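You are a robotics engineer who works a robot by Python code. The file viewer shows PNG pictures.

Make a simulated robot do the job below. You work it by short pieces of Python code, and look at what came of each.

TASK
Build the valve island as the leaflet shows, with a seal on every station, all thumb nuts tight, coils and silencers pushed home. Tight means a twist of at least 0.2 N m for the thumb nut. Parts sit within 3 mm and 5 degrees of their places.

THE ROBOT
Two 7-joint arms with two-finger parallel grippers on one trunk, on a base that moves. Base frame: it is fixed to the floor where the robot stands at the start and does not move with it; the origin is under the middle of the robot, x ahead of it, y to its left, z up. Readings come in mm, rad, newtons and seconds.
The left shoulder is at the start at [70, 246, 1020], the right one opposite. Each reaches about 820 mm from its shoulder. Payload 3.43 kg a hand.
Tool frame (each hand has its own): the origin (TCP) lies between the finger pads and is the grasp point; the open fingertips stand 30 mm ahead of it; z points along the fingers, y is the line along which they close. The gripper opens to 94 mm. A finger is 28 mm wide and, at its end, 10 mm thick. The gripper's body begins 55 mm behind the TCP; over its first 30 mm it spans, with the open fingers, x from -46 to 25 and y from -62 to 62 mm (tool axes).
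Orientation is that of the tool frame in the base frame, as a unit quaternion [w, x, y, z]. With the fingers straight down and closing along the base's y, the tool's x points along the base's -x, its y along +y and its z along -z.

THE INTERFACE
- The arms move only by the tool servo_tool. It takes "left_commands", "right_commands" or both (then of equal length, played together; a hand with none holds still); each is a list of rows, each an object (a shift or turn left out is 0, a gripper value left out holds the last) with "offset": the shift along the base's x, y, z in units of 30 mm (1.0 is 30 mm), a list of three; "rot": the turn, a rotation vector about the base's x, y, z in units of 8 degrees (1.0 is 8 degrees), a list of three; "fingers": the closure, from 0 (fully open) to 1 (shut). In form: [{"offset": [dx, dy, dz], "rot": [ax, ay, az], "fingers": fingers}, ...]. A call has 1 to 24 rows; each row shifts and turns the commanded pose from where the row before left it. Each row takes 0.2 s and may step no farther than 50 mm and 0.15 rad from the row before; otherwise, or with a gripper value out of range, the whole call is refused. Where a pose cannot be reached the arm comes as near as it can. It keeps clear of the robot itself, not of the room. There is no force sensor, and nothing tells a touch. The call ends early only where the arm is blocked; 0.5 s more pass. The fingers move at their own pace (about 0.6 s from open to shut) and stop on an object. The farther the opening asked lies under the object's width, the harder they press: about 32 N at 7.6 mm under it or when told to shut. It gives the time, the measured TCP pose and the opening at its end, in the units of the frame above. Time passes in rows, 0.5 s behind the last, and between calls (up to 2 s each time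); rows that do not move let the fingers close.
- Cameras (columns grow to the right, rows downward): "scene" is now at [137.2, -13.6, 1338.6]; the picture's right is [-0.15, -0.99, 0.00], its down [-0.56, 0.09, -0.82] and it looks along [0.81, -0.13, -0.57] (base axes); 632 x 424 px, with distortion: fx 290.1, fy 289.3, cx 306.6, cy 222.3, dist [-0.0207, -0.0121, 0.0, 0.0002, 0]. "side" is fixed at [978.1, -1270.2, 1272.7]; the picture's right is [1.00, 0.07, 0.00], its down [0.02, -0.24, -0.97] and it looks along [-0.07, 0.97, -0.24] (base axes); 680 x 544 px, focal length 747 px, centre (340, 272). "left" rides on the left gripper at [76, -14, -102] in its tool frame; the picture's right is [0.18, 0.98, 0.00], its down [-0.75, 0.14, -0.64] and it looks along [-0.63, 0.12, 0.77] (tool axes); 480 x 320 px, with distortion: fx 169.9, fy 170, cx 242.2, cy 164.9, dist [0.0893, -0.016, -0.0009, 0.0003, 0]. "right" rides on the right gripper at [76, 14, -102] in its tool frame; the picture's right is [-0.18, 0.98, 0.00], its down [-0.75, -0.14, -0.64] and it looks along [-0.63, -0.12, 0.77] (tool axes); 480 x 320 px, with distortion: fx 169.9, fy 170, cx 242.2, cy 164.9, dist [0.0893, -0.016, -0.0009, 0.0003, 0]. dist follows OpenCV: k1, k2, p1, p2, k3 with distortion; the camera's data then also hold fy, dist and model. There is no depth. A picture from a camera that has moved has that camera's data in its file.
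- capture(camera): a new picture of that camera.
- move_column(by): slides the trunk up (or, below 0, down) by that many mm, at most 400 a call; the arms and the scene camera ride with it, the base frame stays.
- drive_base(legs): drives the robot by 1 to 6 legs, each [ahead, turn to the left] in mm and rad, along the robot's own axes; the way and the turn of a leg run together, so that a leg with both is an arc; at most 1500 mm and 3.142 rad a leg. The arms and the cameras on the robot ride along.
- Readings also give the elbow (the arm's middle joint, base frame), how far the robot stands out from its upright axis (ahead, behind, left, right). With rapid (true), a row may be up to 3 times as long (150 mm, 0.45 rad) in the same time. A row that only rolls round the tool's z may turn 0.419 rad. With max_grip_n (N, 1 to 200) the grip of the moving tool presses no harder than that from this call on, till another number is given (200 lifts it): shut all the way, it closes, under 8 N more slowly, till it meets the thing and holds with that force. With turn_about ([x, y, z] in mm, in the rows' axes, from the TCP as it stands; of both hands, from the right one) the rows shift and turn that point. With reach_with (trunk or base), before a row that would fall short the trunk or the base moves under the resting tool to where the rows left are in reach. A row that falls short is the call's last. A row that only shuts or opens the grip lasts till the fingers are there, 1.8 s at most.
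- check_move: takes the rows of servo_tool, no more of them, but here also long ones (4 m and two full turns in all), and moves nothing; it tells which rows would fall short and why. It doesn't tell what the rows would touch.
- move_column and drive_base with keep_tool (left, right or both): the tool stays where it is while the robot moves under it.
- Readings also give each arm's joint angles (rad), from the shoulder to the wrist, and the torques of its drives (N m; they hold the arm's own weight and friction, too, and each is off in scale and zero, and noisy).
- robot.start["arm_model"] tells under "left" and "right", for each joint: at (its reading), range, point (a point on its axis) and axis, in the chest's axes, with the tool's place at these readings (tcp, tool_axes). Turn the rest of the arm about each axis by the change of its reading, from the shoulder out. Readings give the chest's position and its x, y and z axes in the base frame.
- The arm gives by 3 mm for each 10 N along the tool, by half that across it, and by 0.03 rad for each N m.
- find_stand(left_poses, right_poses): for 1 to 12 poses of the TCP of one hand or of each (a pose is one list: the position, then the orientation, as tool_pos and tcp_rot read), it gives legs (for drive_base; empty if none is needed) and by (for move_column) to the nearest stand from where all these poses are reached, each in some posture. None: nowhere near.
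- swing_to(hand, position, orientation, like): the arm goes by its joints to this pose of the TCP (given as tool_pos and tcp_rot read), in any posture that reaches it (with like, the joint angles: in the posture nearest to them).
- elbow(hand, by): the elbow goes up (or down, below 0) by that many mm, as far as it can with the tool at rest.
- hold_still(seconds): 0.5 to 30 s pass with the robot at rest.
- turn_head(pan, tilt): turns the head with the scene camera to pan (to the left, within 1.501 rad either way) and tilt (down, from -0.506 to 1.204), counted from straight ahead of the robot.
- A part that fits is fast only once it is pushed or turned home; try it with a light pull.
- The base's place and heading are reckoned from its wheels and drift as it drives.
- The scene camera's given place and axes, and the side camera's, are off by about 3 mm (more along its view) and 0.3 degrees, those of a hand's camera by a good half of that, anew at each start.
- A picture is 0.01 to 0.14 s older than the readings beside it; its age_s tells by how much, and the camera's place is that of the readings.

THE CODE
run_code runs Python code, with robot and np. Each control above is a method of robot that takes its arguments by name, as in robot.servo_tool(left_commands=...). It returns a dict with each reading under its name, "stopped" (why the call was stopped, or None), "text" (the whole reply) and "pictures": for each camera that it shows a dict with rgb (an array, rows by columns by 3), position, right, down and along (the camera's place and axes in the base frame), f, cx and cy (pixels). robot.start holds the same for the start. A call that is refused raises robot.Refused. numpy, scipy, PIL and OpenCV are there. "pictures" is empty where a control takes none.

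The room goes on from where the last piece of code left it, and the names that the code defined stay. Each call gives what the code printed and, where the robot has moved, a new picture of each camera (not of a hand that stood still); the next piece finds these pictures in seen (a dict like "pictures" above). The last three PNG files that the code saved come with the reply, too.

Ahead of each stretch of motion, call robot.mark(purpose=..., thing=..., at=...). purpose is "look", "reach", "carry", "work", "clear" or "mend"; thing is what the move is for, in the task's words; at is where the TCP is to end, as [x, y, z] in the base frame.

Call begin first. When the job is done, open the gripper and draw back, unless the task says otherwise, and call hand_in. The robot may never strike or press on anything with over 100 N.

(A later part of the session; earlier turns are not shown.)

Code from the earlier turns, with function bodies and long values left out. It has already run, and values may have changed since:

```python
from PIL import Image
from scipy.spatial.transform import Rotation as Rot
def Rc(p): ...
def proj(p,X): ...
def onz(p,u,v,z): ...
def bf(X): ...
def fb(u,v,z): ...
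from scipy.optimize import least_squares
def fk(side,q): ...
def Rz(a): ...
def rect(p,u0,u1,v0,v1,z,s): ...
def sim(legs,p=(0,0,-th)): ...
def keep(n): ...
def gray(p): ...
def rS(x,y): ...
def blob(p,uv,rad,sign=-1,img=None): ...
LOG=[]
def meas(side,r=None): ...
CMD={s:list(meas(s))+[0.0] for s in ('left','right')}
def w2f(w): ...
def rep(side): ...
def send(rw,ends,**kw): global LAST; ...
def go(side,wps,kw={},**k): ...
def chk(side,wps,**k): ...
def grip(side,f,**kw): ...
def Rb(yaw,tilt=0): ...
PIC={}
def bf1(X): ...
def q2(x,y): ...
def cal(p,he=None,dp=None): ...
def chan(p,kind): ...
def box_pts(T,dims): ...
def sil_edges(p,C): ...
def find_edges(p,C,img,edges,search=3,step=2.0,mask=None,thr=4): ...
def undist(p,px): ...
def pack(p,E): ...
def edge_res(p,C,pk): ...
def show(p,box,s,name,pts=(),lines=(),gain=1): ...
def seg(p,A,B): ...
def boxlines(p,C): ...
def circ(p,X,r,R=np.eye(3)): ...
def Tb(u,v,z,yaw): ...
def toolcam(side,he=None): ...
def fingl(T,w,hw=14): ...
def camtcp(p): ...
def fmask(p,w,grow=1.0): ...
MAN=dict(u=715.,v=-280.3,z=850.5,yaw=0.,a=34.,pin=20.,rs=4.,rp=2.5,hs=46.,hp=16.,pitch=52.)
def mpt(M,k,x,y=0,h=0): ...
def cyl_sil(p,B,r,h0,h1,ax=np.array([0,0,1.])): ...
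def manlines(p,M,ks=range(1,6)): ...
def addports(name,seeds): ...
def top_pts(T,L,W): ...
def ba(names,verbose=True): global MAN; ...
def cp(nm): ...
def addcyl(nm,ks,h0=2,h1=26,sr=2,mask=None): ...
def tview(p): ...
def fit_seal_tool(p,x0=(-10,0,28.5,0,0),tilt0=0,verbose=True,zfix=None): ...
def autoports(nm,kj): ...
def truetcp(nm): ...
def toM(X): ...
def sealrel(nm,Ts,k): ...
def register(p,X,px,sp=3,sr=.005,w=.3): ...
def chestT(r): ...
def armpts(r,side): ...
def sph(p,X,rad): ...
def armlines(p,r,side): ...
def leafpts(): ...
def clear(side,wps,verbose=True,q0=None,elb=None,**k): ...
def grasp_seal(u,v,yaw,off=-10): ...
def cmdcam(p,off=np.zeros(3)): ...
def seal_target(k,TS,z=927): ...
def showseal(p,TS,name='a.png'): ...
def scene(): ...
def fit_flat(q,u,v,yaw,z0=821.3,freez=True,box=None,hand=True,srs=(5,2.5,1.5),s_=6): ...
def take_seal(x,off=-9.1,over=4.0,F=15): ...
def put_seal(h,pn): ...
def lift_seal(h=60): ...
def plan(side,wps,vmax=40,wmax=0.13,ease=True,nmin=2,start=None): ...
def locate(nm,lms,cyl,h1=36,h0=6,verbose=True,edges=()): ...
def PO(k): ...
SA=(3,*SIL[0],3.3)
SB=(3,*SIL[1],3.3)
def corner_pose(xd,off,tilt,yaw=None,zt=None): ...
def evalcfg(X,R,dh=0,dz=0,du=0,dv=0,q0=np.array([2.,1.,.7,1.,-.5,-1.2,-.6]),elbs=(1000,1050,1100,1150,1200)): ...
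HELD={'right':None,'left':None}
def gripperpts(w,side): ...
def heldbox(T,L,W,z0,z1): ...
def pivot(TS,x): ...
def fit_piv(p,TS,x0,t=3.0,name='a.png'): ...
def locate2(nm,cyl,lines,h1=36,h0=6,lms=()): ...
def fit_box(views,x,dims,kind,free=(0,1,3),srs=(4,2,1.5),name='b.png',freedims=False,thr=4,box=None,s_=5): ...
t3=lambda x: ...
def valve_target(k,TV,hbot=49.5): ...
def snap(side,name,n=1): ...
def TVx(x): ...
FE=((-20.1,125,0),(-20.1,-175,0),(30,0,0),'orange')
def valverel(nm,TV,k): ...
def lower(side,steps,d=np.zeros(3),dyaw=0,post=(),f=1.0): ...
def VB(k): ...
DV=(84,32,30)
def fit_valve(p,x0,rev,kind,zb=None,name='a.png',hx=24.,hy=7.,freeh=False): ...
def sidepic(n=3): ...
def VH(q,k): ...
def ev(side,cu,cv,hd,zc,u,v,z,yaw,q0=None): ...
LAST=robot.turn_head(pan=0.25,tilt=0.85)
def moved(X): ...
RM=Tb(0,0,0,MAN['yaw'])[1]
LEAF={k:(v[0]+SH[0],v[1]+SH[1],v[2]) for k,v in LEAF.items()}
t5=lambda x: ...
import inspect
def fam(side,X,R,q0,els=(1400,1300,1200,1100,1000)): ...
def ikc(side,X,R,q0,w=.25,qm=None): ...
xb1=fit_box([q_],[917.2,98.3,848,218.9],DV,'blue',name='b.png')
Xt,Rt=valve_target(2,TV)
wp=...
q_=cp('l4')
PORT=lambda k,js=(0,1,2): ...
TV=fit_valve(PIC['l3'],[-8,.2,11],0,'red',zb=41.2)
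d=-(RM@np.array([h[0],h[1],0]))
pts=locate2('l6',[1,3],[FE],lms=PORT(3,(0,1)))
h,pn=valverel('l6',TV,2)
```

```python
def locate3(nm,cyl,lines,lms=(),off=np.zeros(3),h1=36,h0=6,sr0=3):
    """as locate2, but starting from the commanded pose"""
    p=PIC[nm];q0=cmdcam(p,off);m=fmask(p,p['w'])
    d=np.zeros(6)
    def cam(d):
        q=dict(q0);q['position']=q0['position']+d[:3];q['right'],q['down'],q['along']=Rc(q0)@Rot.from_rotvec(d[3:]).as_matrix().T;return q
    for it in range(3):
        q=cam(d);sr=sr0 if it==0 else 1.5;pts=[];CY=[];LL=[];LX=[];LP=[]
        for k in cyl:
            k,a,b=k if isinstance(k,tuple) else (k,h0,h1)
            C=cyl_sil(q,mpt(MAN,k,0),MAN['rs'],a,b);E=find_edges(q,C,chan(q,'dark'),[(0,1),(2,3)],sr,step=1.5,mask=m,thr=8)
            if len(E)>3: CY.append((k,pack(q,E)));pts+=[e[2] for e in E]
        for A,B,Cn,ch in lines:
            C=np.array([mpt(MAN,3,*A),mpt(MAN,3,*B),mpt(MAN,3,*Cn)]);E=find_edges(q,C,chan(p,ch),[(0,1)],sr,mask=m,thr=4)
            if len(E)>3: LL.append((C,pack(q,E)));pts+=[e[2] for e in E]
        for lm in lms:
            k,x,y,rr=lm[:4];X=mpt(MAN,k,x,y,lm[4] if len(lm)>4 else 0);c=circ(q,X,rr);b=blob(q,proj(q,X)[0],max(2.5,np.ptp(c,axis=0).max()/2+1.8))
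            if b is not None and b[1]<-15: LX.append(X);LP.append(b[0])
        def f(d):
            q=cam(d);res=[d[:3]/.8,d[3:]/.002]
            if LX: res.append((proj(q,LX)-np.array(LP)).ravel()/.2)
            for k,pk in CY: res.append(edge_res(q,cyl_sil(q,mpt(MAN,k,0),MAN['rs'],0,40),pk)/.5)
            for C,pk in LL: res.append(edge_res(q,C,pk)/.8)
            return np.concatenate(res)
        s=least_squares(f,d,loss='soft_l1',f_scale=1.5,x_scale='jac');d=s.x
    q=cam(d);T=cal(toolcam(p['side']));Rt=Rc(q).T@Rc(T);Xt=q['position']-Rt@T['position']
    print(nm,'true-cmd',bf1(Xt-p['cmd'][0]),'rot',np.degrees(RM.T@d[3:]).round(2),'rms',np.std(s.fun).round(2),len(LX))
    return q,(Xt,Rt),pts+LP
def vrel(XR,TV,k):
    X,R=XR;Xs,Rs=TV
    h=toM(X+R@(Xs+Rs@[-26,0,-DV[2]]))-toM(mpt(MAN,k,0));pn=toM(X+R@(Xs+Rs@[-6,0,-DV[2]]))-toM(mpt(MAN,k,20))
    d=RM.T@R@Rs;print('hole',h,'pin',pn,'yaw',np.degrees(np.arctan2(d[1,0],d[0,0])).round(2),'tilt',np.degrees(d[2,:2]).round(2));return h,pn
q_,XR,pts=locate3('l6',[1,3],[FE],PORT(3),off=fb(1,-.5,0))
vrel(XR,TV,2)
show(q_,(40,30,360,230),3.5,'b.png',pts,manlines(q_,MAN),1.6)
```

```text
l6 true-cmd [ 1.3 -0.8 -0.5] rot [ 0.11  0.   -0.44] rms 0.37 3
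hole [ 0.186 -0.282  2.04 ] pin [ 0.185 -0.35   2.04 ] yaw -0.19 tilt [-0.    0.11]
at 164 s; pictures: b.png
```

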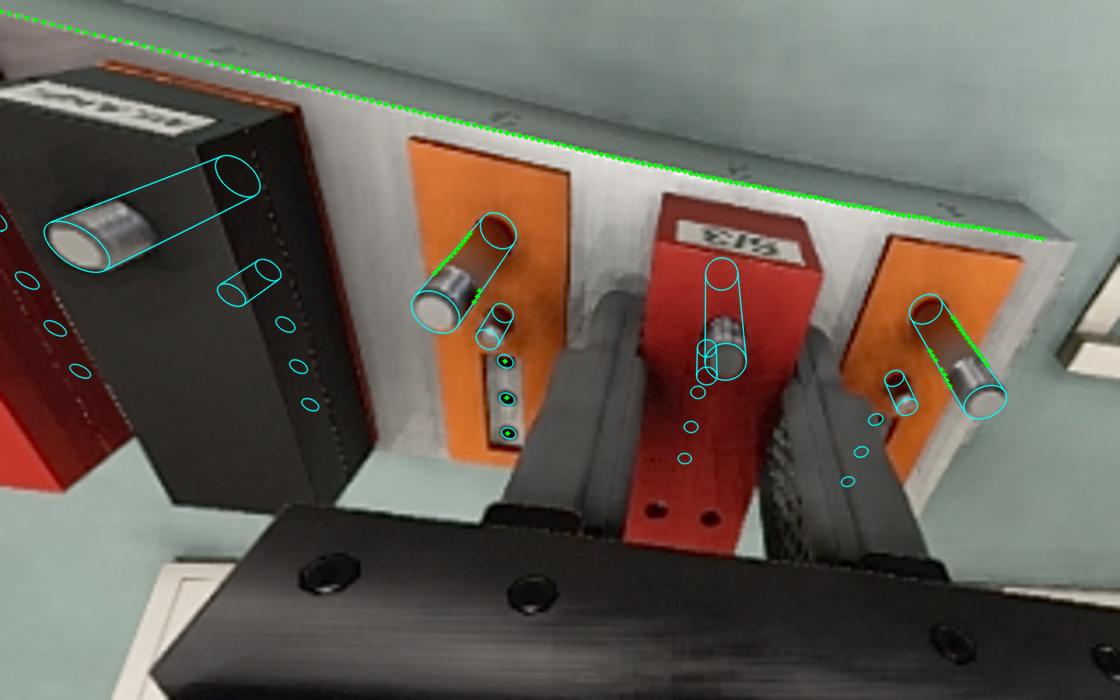

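```python
HELD['left']=None
X0=CMD['left'][0].copy();G=grasp_seal(xb1[0],xb1[1],xb1[3],-8)
st=[X0,CMD['left'][1],w2f(42)]
wp=[(X0+[0,0,48],None,None,24),(fb(768,-110,958),Rb(-40),w2f(50)),(fb(805,25,945),Rb(-90),None),(G+fb(-10,0,918),Rb(-134),None),(G+[0,0,900],Rb(xb1[3]),None,20)]
clear('left',wp,vmax=44,wmax=.143,start=st)
rows,e=plan('left',wp,vmax=44,wmax=.143,start=st);print(len(rows));print(robot.check_move(left_commands=rows[:24])['text'])
```

```text
n 21 grip/wrist/forearm-leaflet, wall: [ 38.  65.  73. 162.] at [16 20 20 20] ik err 0.0 q [ 2.3   1.48  0.69  1.66 -1.01 -1.69 -1.51] elb [ 615.  220. 1142.]
21
every row is in reach
at 164 s; pictures: scene, side
```

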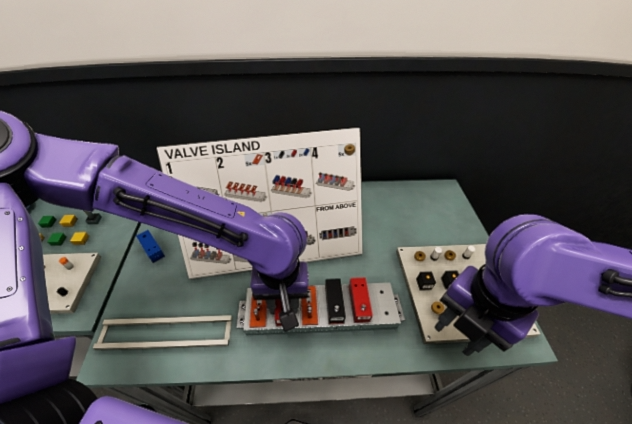

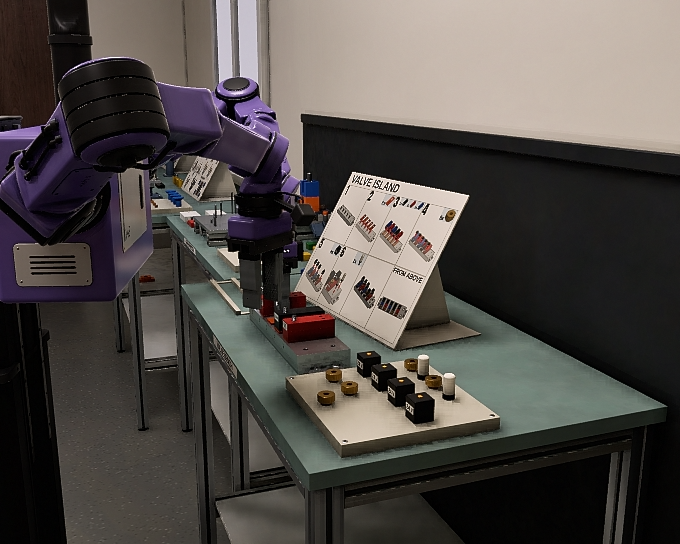

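```python
robot.mark(purpose='clear',thing='red valve on station 2',at=(X0+[0,0,48]).tolist())
grip('left',w2f(42))
robot.mark(purpose='reach',thing='blue valve for station 3',at=(G+[0,0,857.5]).tolist())
go('left',wp,vmax=44,wmax=.143)
snap('left','l7',2)
q_=cmdcam(PIC['l7'],np.array([0,0,.3]))
xb1=fit_box([q_],xb1,DV,'blue',name='a.png')
Image.fromarray(PIC['l7']['rgb'].astype(np.uint8)).resize((960,640)).save('c.png')
```

```text
left t 164.1 uvz [ 727.9 -240.9  891.5] err [-0.8 -0.2 -1.2] rot err [-0.12  0.05 -0.47] w 41.8 q [ 2.12  0.69  0.89  2.27 -1.07 -1.27  2.04] elb [ 733.   57. 1234.] stop None
left t 168.9 uvz [925.7 103.7 897.8] err [ 0.1 -0.6 -2.2] rot err [ 0.04  0.16 -0.21] w 50.0 q [ 2.38  1.46  0.6   1.65 -1.   -1.67 -1.53] elb [ 613.  217. 1149.] stop None
Traceback (most recent call last):
  File "code102", line 6, in <module>
    q_=cmdcam(PIC['l7'],np.array([0,0,.3]))
  File "code34", line 8, in cmdcam
    T=cal(toolcam(p['side']));X,R=p['cmd'];q=dict(p);q['position']=X+off+R@T['position'];q['right'],q['down'],q['along']=Rc(T)@R.T;return q
          ~~~~~~~^^^^^^^^^^^
  File "code17", line 5, in toolcam
    p0=st['pictures'][side];Rt=np.diag([-1.,1,-1])
       ~~^^^^^^^^^^^^
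TypeError: list indices must be integers or slices, not str
at 169 s; pictures: scene, left, side
```

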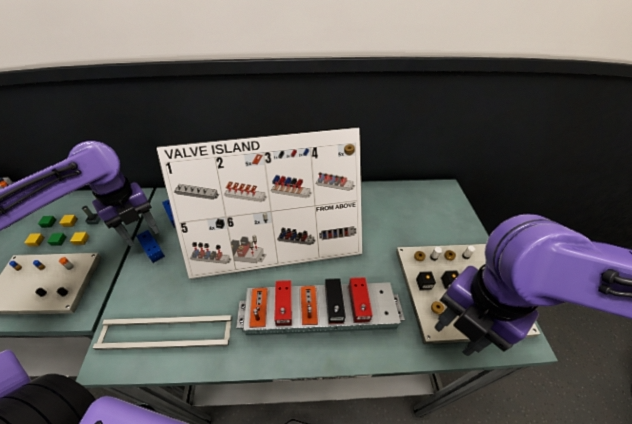

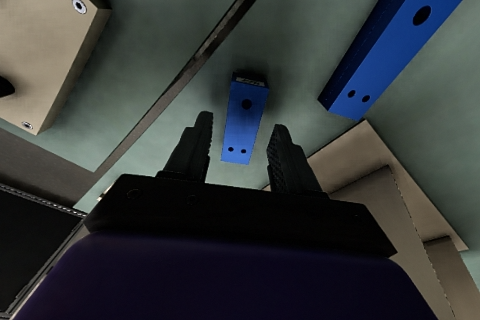

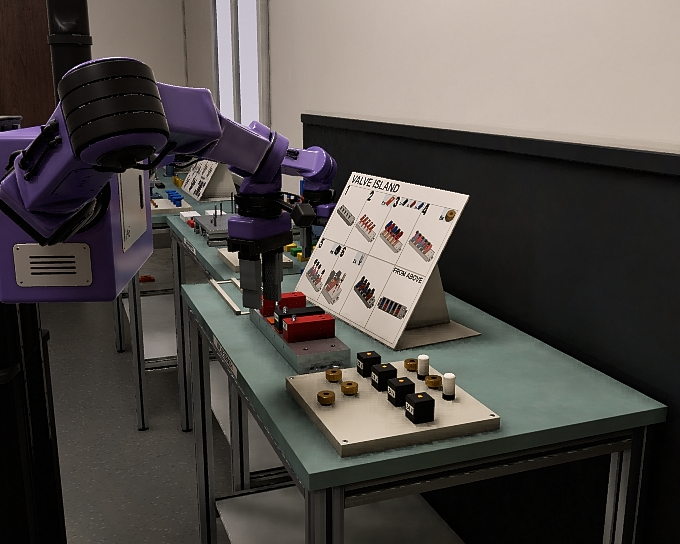

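```python
st=robot.start
q_=cmdcam(PIC['l7'],np.array([0,0,-.5]))
xb1=fit_box([q_],xb1,DV,'blue',name='a.png')
A=onz(q_,422,15.5,848);B1=onz(q_,352,94,848);B2=onz(q_,366,98.5,848);print(bf1(A),bf1(B1),bf1(B2))
Bm=(B1+B2)/2;dd=bf1(Bm)-bf1(A);cc=bf1(A+(Bm-A)*26/50)
xb2=fit_box([q_],[cc[0],cc[1],848,np.degrees(np.arctan2(dd[1],dd[0]))%360],DV,'blue',name='b.png')
for px in [(366,120),(469,248),(388,165),(306,158)]: print(px,bf1(onz(q_,*px,821)))
print([bf(x) for x in LEAF] if not isinstance(LEAF,dict) else {k:bf(v) for k,v in LEAF.items()})
Image.fromarray(PIC['l7']['rgb'].astype(np.uint8)).resize((960,640)).save('c.png')
```

```text
box [920.744  99.52  218.452] 0.07 84
[1057.8   83.6  848. ] [1011.3   63.3  848. ] [1018.4   51.9  848. ]
box [1035.258   70.652  210.811] 0.26 134
(366, 120) [1019.6    8.1  821. ]
(469, 248) [1076.2 -408.5  821. ]
(388, 165) [1020.5  -76.4  821. ]
(306, 158) [948.2   2.  821. ]
{'BR': array([ 610., -769.,  820.]), 'BL': array([ 742., -369.,  820.]), 'TR': array([ 751., -816., 1085.]), 'TL': array([ 882., -417., 1085.])}
at 169 s; pictures: a.png, b.png, c.png
```

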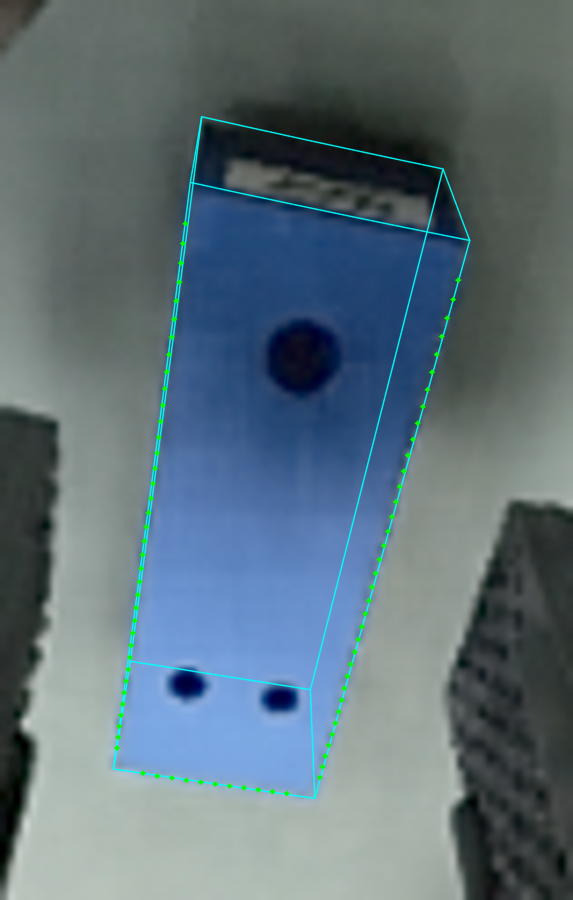

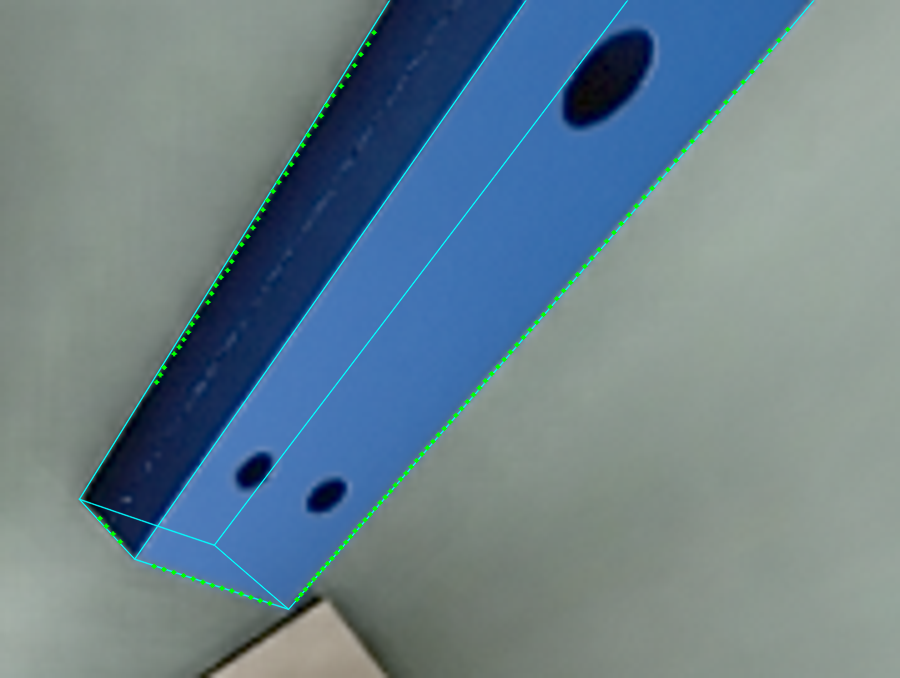

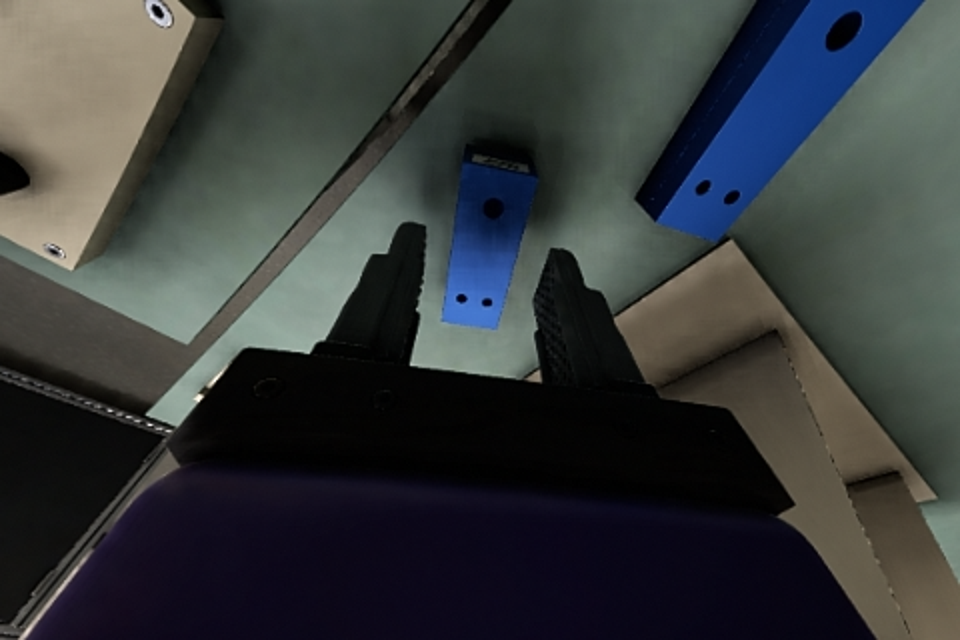

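```python
G=grasp_seal(xb1[0],xb1[1],xb1[3],-8)
go('left',[(G+[0,0,882],Rb(xb1[3]),None,20),(G+[0,0,857.5],None,None,14)])
grip('left',1.0,max_grip_n=25)
snap('left','l8',3)
TV=fit_valve(PIC['l8'],[-8,.2,11],0,'blue',zb=41.2)
HELD['left']=heldbox(TV,84,32,-30,0)
Xt,Rt=valve_target(3,TV);Xt=Xt+fb(-.6,.3,.7);print(bf1(Xt))
wp=[(G+fb(-2,0,893),None,None,20),(fb(865,88,925),Rb(-120),None),(fb(790,15,948),Rb(-84),None),(fb(762,-115,958),Rb(-40),None),(Xt+fb(3,35,16),Rb(-3),None),(Xt,Rt,None,24)]
clear('left',wp,vmax=44,wmax=.143);rows,e=plan('left',wp,vmax=44,wmax=.143);print(len(rows));print(robot.check_move(left_commands=rows[:24])['text'])
```

```text
left t 170.3 uvz [926.4 104.4 857.9] err [-0.6 -0.1  0.4] rot err [ 0.04  0.16 -0.14] w 50.0 q [ 2.28  1.41  0.56  1.62 -1.04 -1.5  -1.61] elb [ 624.  211. 1148.] stop None
left t 171.3 uvz [926.5 104.6 857.5] err [-0.5  0.1  0. ] rot err [ 0.04  0.16 -0.14] w 31.9 q [ 2.28  1.41  0.56  1.62 -1.04 -1.49 -1.61] elb [ 625.  211. 1153.] stop None
valve in tool [-9.251 -0.033 11.027  0.022 -0.016 24.001  6.999] rms 0.14 holes [ 0.022  0.049  0.016 -0.082 -0.042 -0.009]
[ 727.1 -292.8  939.6]
n 22 grip/wrist/forearm-leaflet, wall: [ 40.  61.  69. 161.] at [3 0 0 0] ik err 0.0 q [ 2.14  0.56  1.05  2.15 -0.87 -1.37  2.08] elb [ 738.   19. 1254.]
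22
every row is in reach
at 171 s; pictures: scene, left, side, a.png
```

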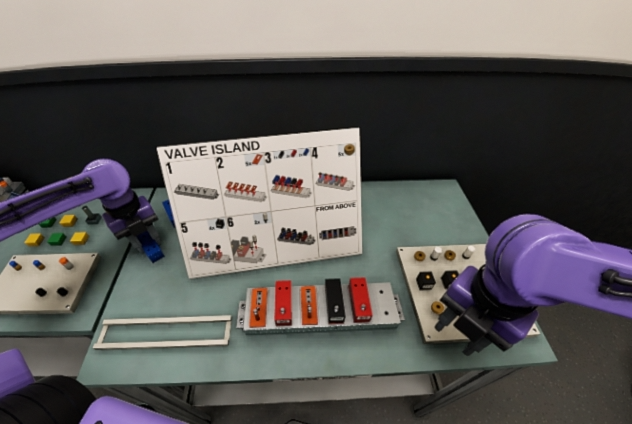

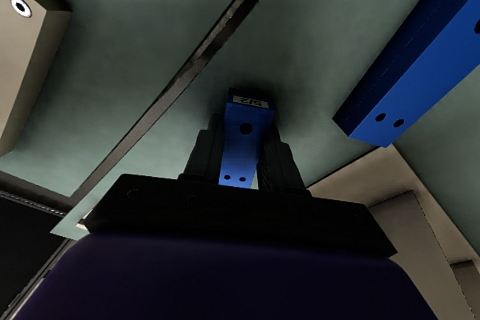

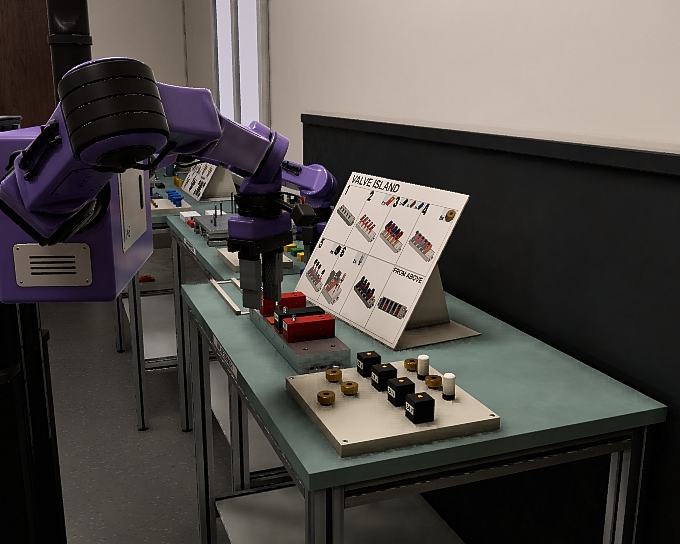

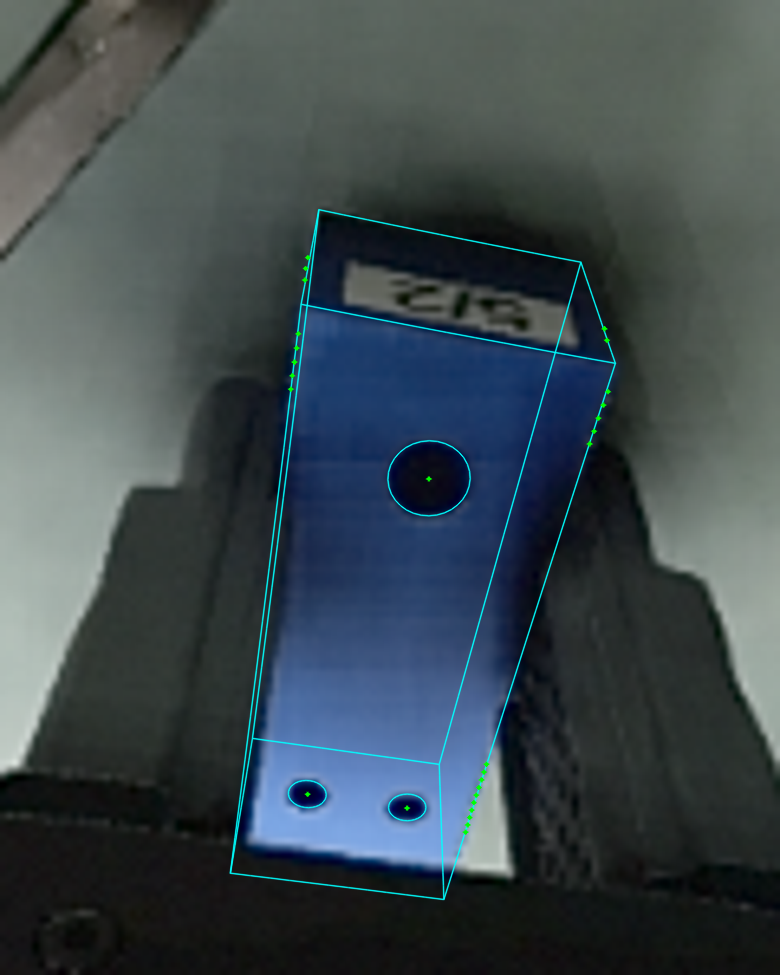

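```python
robot.mark(purpose='carry',thing='blue valve to station 3',at=(Xt-[0,0,46]).tolist())
go('left',wp,vmax=44,wmax=.143)
snap('left','l9',3)
TV2=fit_valve(PIC['l9'],list(TV[0]),0,'blue',zb=41.1)
q_,XR,pts=locate3('l9',[1],[FE],[SA,SB],off=fb(1,-.3,0))
h,pn=vrel(XR,TV2,3)
show(q_,(20,20,420,230),2.8,'b.png',pts,manlines(q_,MAN),1.6)
```

```text
left t 176.2 uvz [ 726.3 -293.6  938.8] err [-0.8 -0.7 -0.8] rot err [ 0.12  0.01 -0.35] w 31.9 q [ 2.17  0.55  1.02  2.16 -0.86 -1.34  2.07] elb [ 736.   15. 1262.] stop None
valve in tool [-9.525 -0.114 12.737 -0.277  0.266 23.998  6.999] rms 0.84 holes [ 0.192 -1.428 -0.05   0.169 -0.18   0.016]
l9 true-cmd [-0.4 -1.3 -1.7] rot [-0.01  0.09 -0.47] rms 0.4 2
hole [-1.433 -0.919 46.483] pin [-1.436 -1.189 46.352] yaw -0.77 tilt [-0.37 -0.01]
at 176 s; pictures: scene, left, side, a.png, b.png
```

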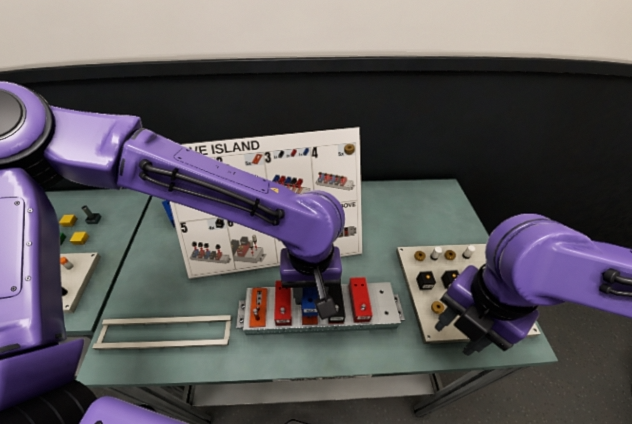

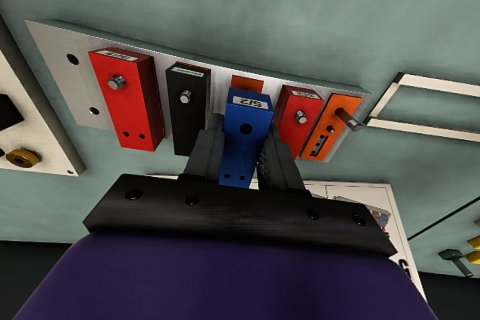

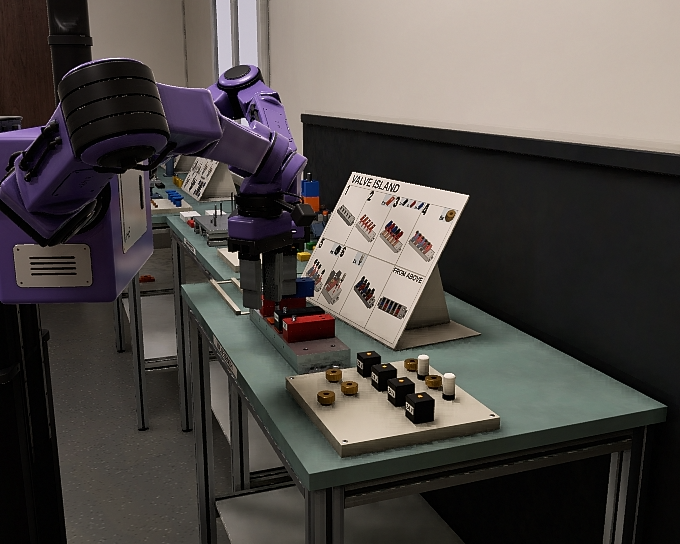

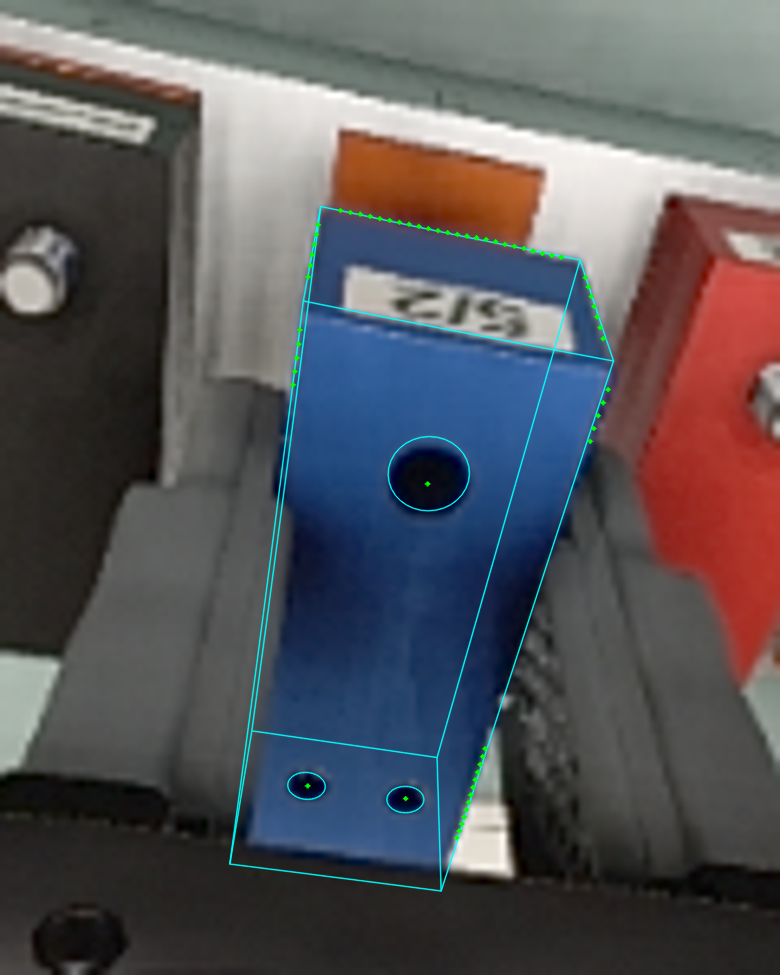

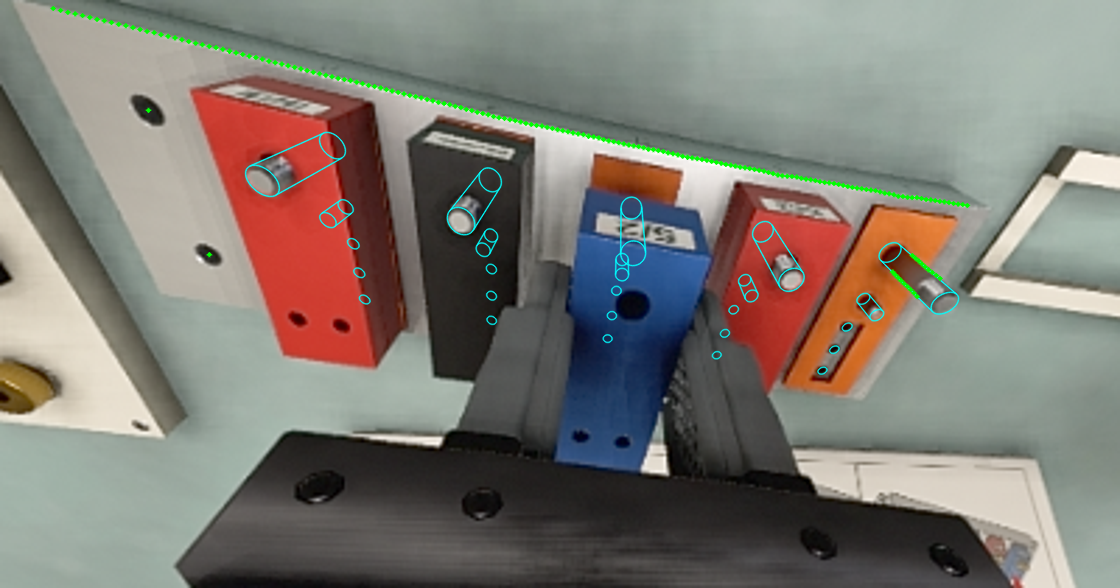

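```python
src=inspect.getsource(fit_valve).replace('def fit_valve(','def fit_valve2(').replace('x[4]*5','x[4]*.05').replace('(x[2]+30-zb)*2','(x[2]+30-zb)*.3')
exec(src)
TV2=fit_valve2(PIC['l9'],list(TV[0]),0,'blue',zb=41.4)
h,pn=vrel(XR,TV2,3)
TV1=fit_valve2(PIC['l8'],list(TV[0]),0,'blue',zb=41.1,name='b.png')
```

```text
valve in tool [-10.108  -0.049  12.681  -0.126   2.319  24.001   6.999] rms 0.16 holes [ 0.039 -0.007 -0.022 -0.005 -0.062 -0.117]
hole [-1.902 -0.918 47.495] pin [-1.922 -1.135 46.648] yaw -0.62 tilt [-2.43 -0.02]
valve in tool [-9.12  -0.059 10.835  0.019  0.014 24.     6.999] rms 0.12 holes [ 0.029  0.017  0.013 -0.048 -0.067  0.022]
at 176 s; pictures: a.png, b.png
```

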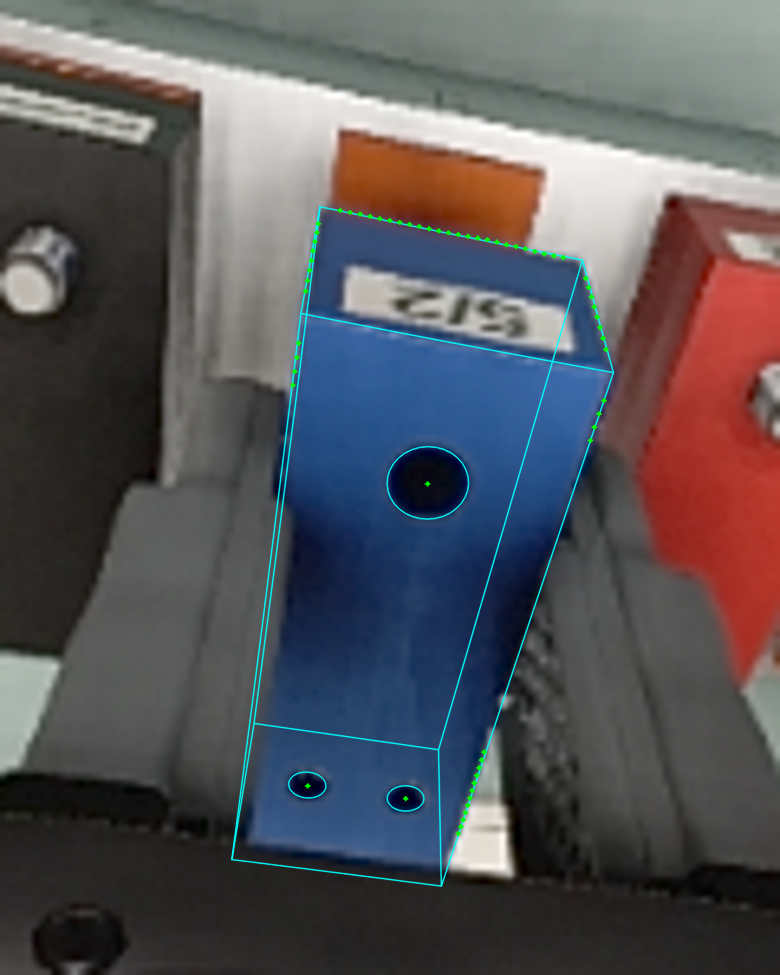

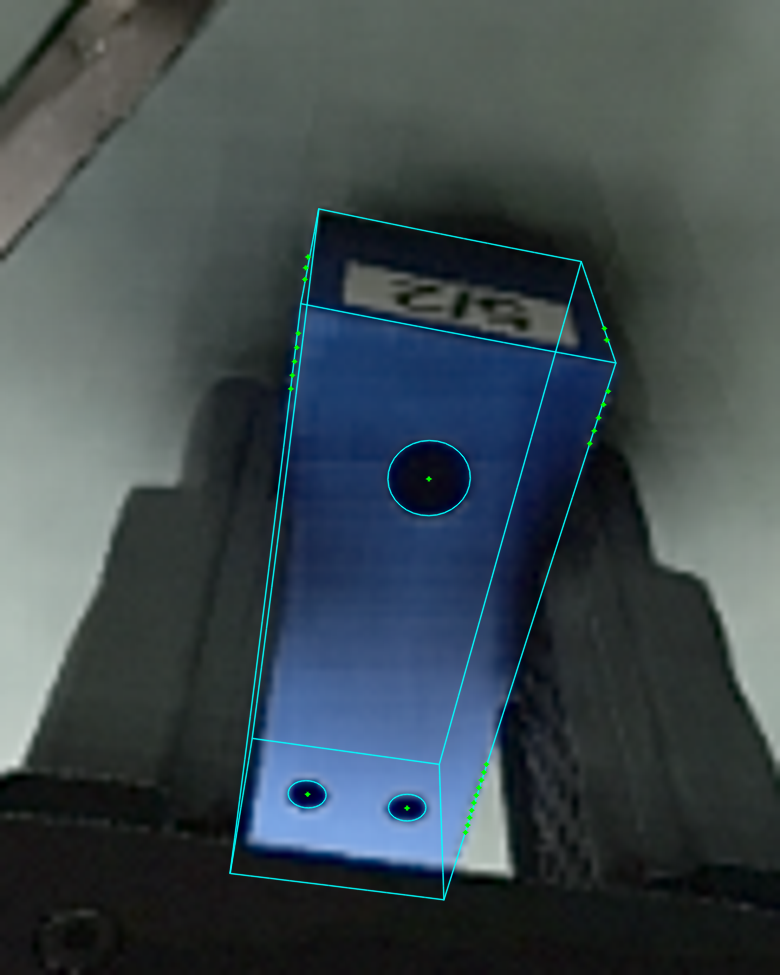

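```python
def correct(side,XR,Xd,Rd):
    """commanded pose that brings the true pose XR to (Xd,Rd)"""
    dR=Rd@XR[1].T
    return CMD[side][0]+(Xd-XR[0]),dR@CMD[side][1]
def rows_to(side,poses,f=None):
    X,R,f0=CMD[side];rows=[]
    for P in poses:
        Xn,Rn=P[:2];Rn=R if Rn is None else Rn;f0=P[2] if len(P)>2 else f0
        rows.append(dict(offset=((Xn-X)/30).tolist(),rot=(Rot.from_matrix(Rn@R.T).as_rotvec()/np.radians(8)).tolist(),fingers=float(f0)));X,R=Xn,Rn
    return rows,[X,R,f0]
def steps(side,poses,**kw):
    rows,e=rows_to(side,poses);return send({side:rows},{side:e},**kw)
TV=TV2
Rd=RM@TV[1].T;Xd=mpt(MAN,3,0,0,46.5)-Rd@(TV[0]+TV[1]@[-26,0,-30])
Xc,Rcm=correct('left',XR,Xd,Rd);print(bf1(Xc-CMD['left'][0]))
Xc=Xc-fb(.2,.1,0)
dz=lambda a:np.array([0,0,a*1.])
steps('left',[(Xc,Rcm),(Xc-dz(2),None),(Xc-dz(6),None),(Xc-dz(11),None)])
snap('left','l10',3)
TV2=fit_valve2(PIC['l10'],list(TV[0]),0,'blue',zb=42.5)
q_,XR,pts=locate3('l10',[1],[FE],[SA,SB],off=fb(-.4,-1.3,-1))
h,pn=vrel(XR,TV2,3);print(LOG[-2]['left_joint torques'],LAST['left_joint torques'])
```

```text
[ 0.1  1.1 -0.3]
left t 177.3 uvz [ 727.  -293.5  928.3] err [-0.1 -1.7  0. ] rot err [-0.21  0.13 -0.51] w 31.9 q [ 2.17  0.53  1.    2.18 -0.94 -1.3   2.11] elb [ 736.   12. 1261.] stop None
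valve in tool [-10.14   -0.062  12.648  -0.113   2.495  24.001   6.999] rms 0.15 holes [-0.003 -0.018 -0.01  -0.012 -0.054 -0.118]
l10 true-cmd [-0.1 -2.2 -0.2] rot [-0.03 -0.02 -0.44] rms 0.35 2
hole [ 0.121 -1.045 37.057] pin [ 0.121 -1.029 37.034] yaw 0.05 tilt [-0.06 -0.04]
[12.63, 0.33, 7.38, -2.67, 0.0, 0.02, 0.04] [12.53, 0.18, 7.55, -2.27, 0.0, 0.04, 0.06]
at 177 s; pictures: scene, left, side, a.png
```

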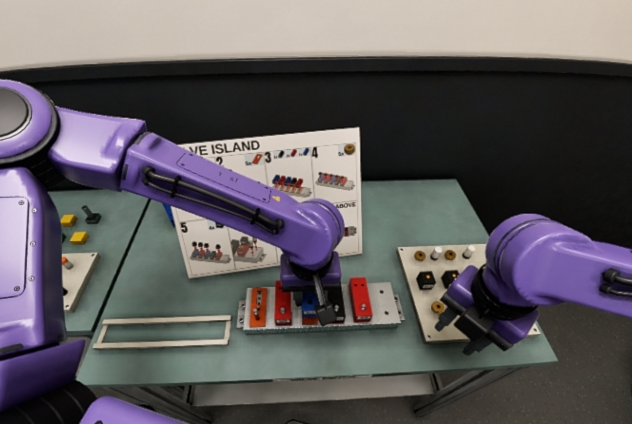

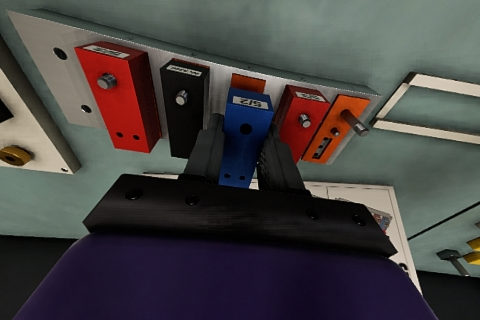

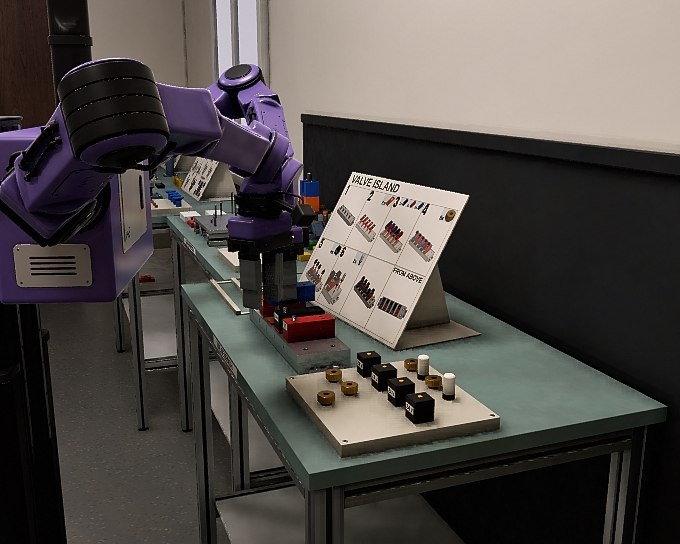

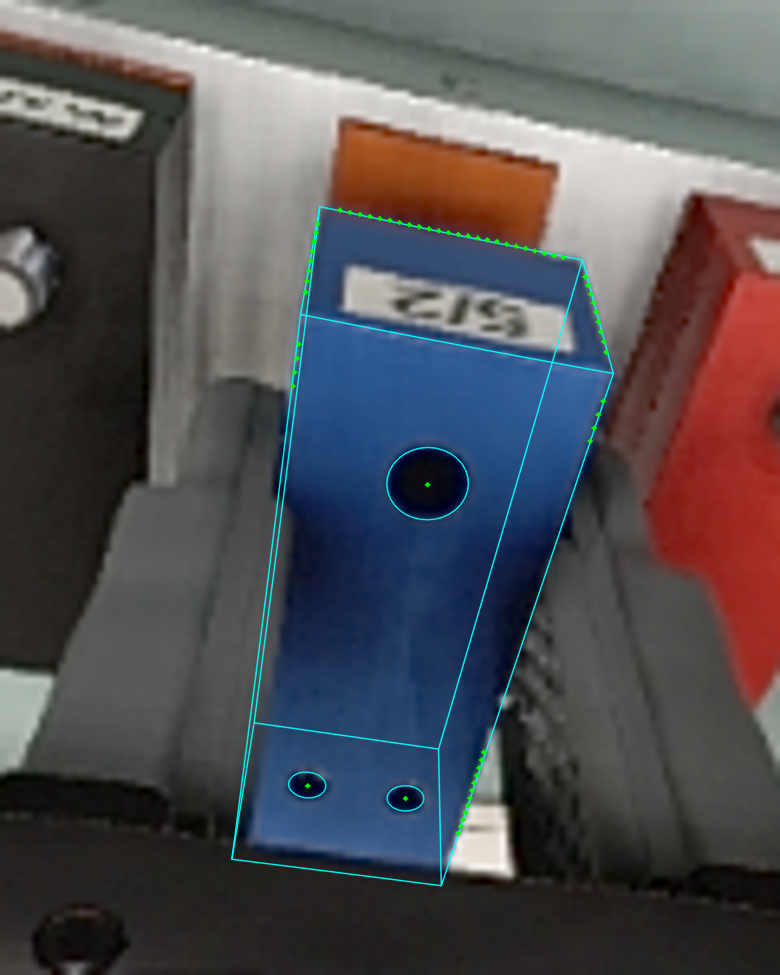

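```python
lower('left',[7,10,9,5.5,3.3],d=RM@np.array([0,.7,0]))
snap('left','l11',3)
TV2=fit_valve2(PIC['l11'],list(TV[0]),0,'blue',zb=42.5)
q_,XR,pts=locate3('l11',[1],[FE],[SB],off=fb(0,-1.5,0))
h,pn=vrel(XR,TV,3);print(LOG[-2]['left_joint torques'],LAST['left_joint torques'])
show(q_,(20,20,420,230),2.8,'b.png',pts,manlines(q_,MAN),1.6)
```

```text
left t 178.7 uvz [ 726.7 -290.8  894.8] err [-0.3  0.4  1.3] rot err [-0.08  0.05 -0.5 ] w 31.9 q [ 2.1   0.5   0.95  2.17 -1.05 -1.24  2.13] elb [ 747.    0. 1246.] stop None
valve in tool [-11.558  -0.074   9.555   0.093  12.224  24.001   7.002] rms 4.53 holes [ 9.753 -0.537 -0.105 -0.038  0.025 -0.112]
l11 true-cmd [ 0.3 -2.2  1. ] rot [-0.03 -0.06 -0.46] rms 0.38 1
hole [ 0.554 -0.357  3.272] pin [ 0.554 -0.351  3.325] yaw 0.02 tilt [ 0.15 -0.04]
[12.53, 0.18, 7.55, -2.27, 0.0, 0.04, 0.06] [11.9, 0.39, 6.61, -1.61, 0.11, 0.04, -0.02]
at 179 s; pictures: scene, left, side, a.png, b.png
```

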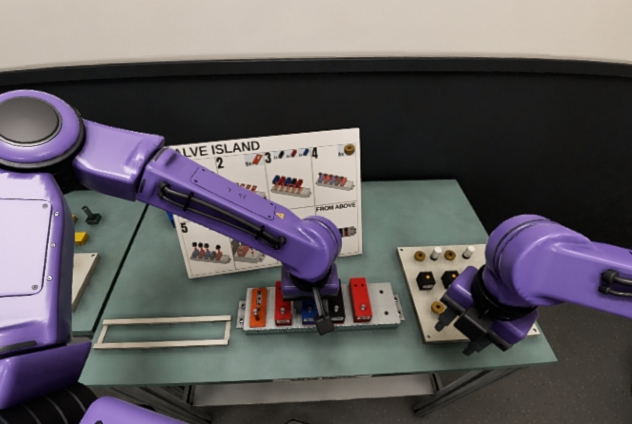

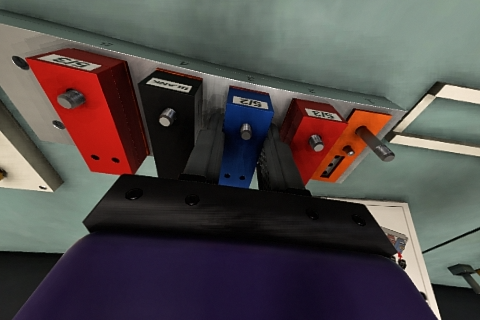

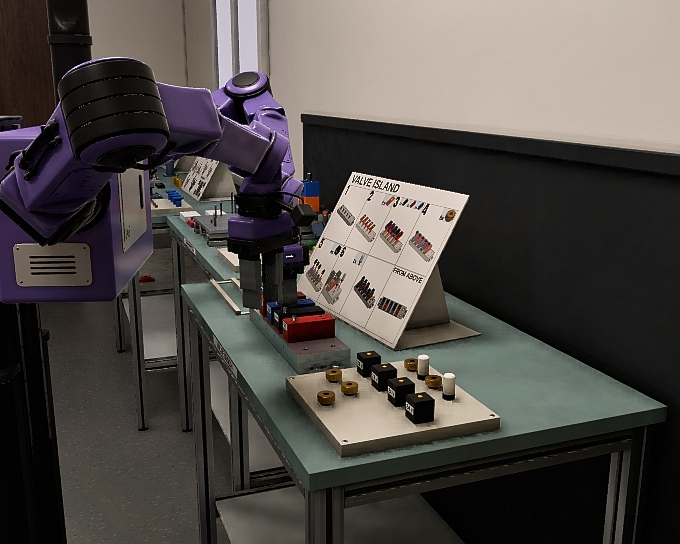

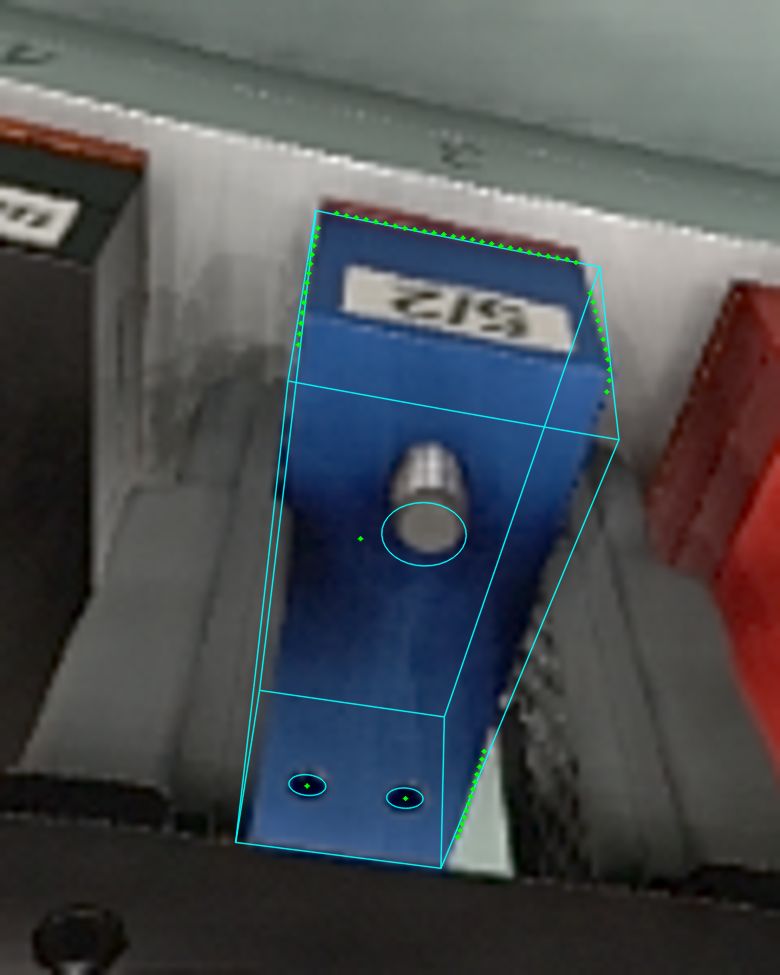

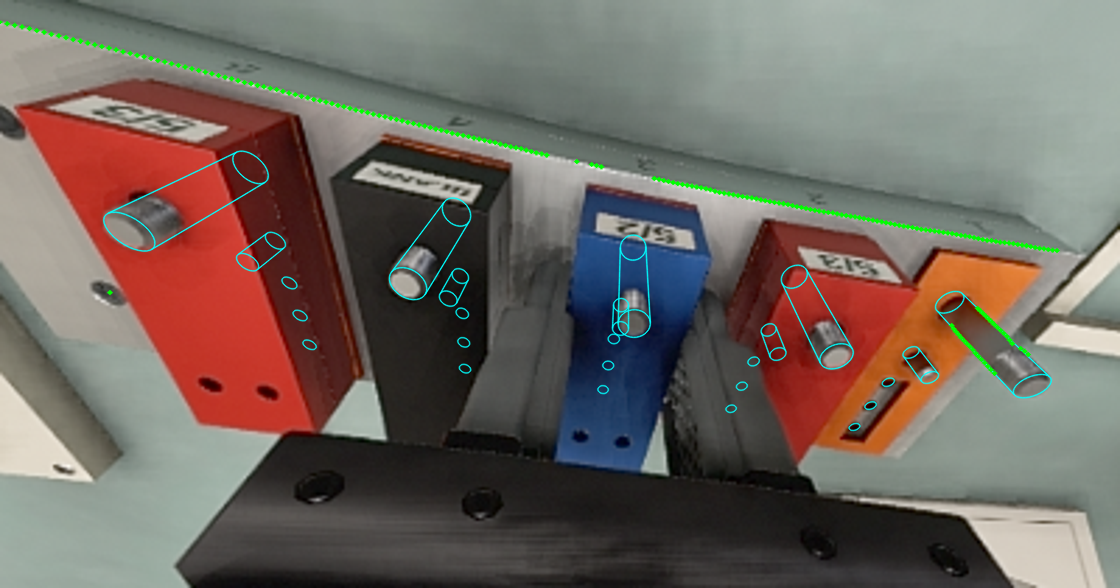

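```python
HELD['left']=None
X0=CMD['left'][0].copy();G=grasp_seal(xb2[0],xb2[1],xb2[3],-4.5)
s0=[X0,CMD['left'][1],w2f(39)]
wp=[(X0+[0,0,45],None,None,30),(fb(765,-120,958),Rb(-42),w2f(50)),(fb(812,40,945),Rb(-86),None),(fb(940,112,922),Rb(-128),None),(G+fb(0,0,900),Rb(xb2[3]),None,40)]
clear('left',wp,vmax=47,wmax=.143,start=s0)
rows,e=plan('left',wp,vmax=47,wmax=.143,start=s0);print(len(rows));print(robot.check_move(left_commands=rows[:24])['text'])
qe=clear('left',[(G+[0,0,857.5],None,None)],start=e,q0=np.array([2.2,1.2,.5,1.2,-.8,-1.4,-1.9]))
```

```text
n 22 grip/wrist/forearm-leaflet, wall: [44. 44. 45. 41.] at [14 20 21 21] ik err 0.0 q [ 1.89  1.    0.89  1.07 -0.75 -1.56 -1.88] elb [ 717.  130. 1166.]
22
every row is in reach
n 3 grip/wrist/forearm-leaflet, wall: [70. 45. 42. 41.] at [0 0 1 0] ik err 0.0 q [ 1.91  0.9   0.64  1.03 -0.63 -1.36 -2.02] elb [ 729.  112. 1169.]
at 179 s; pictures: scene, side
```

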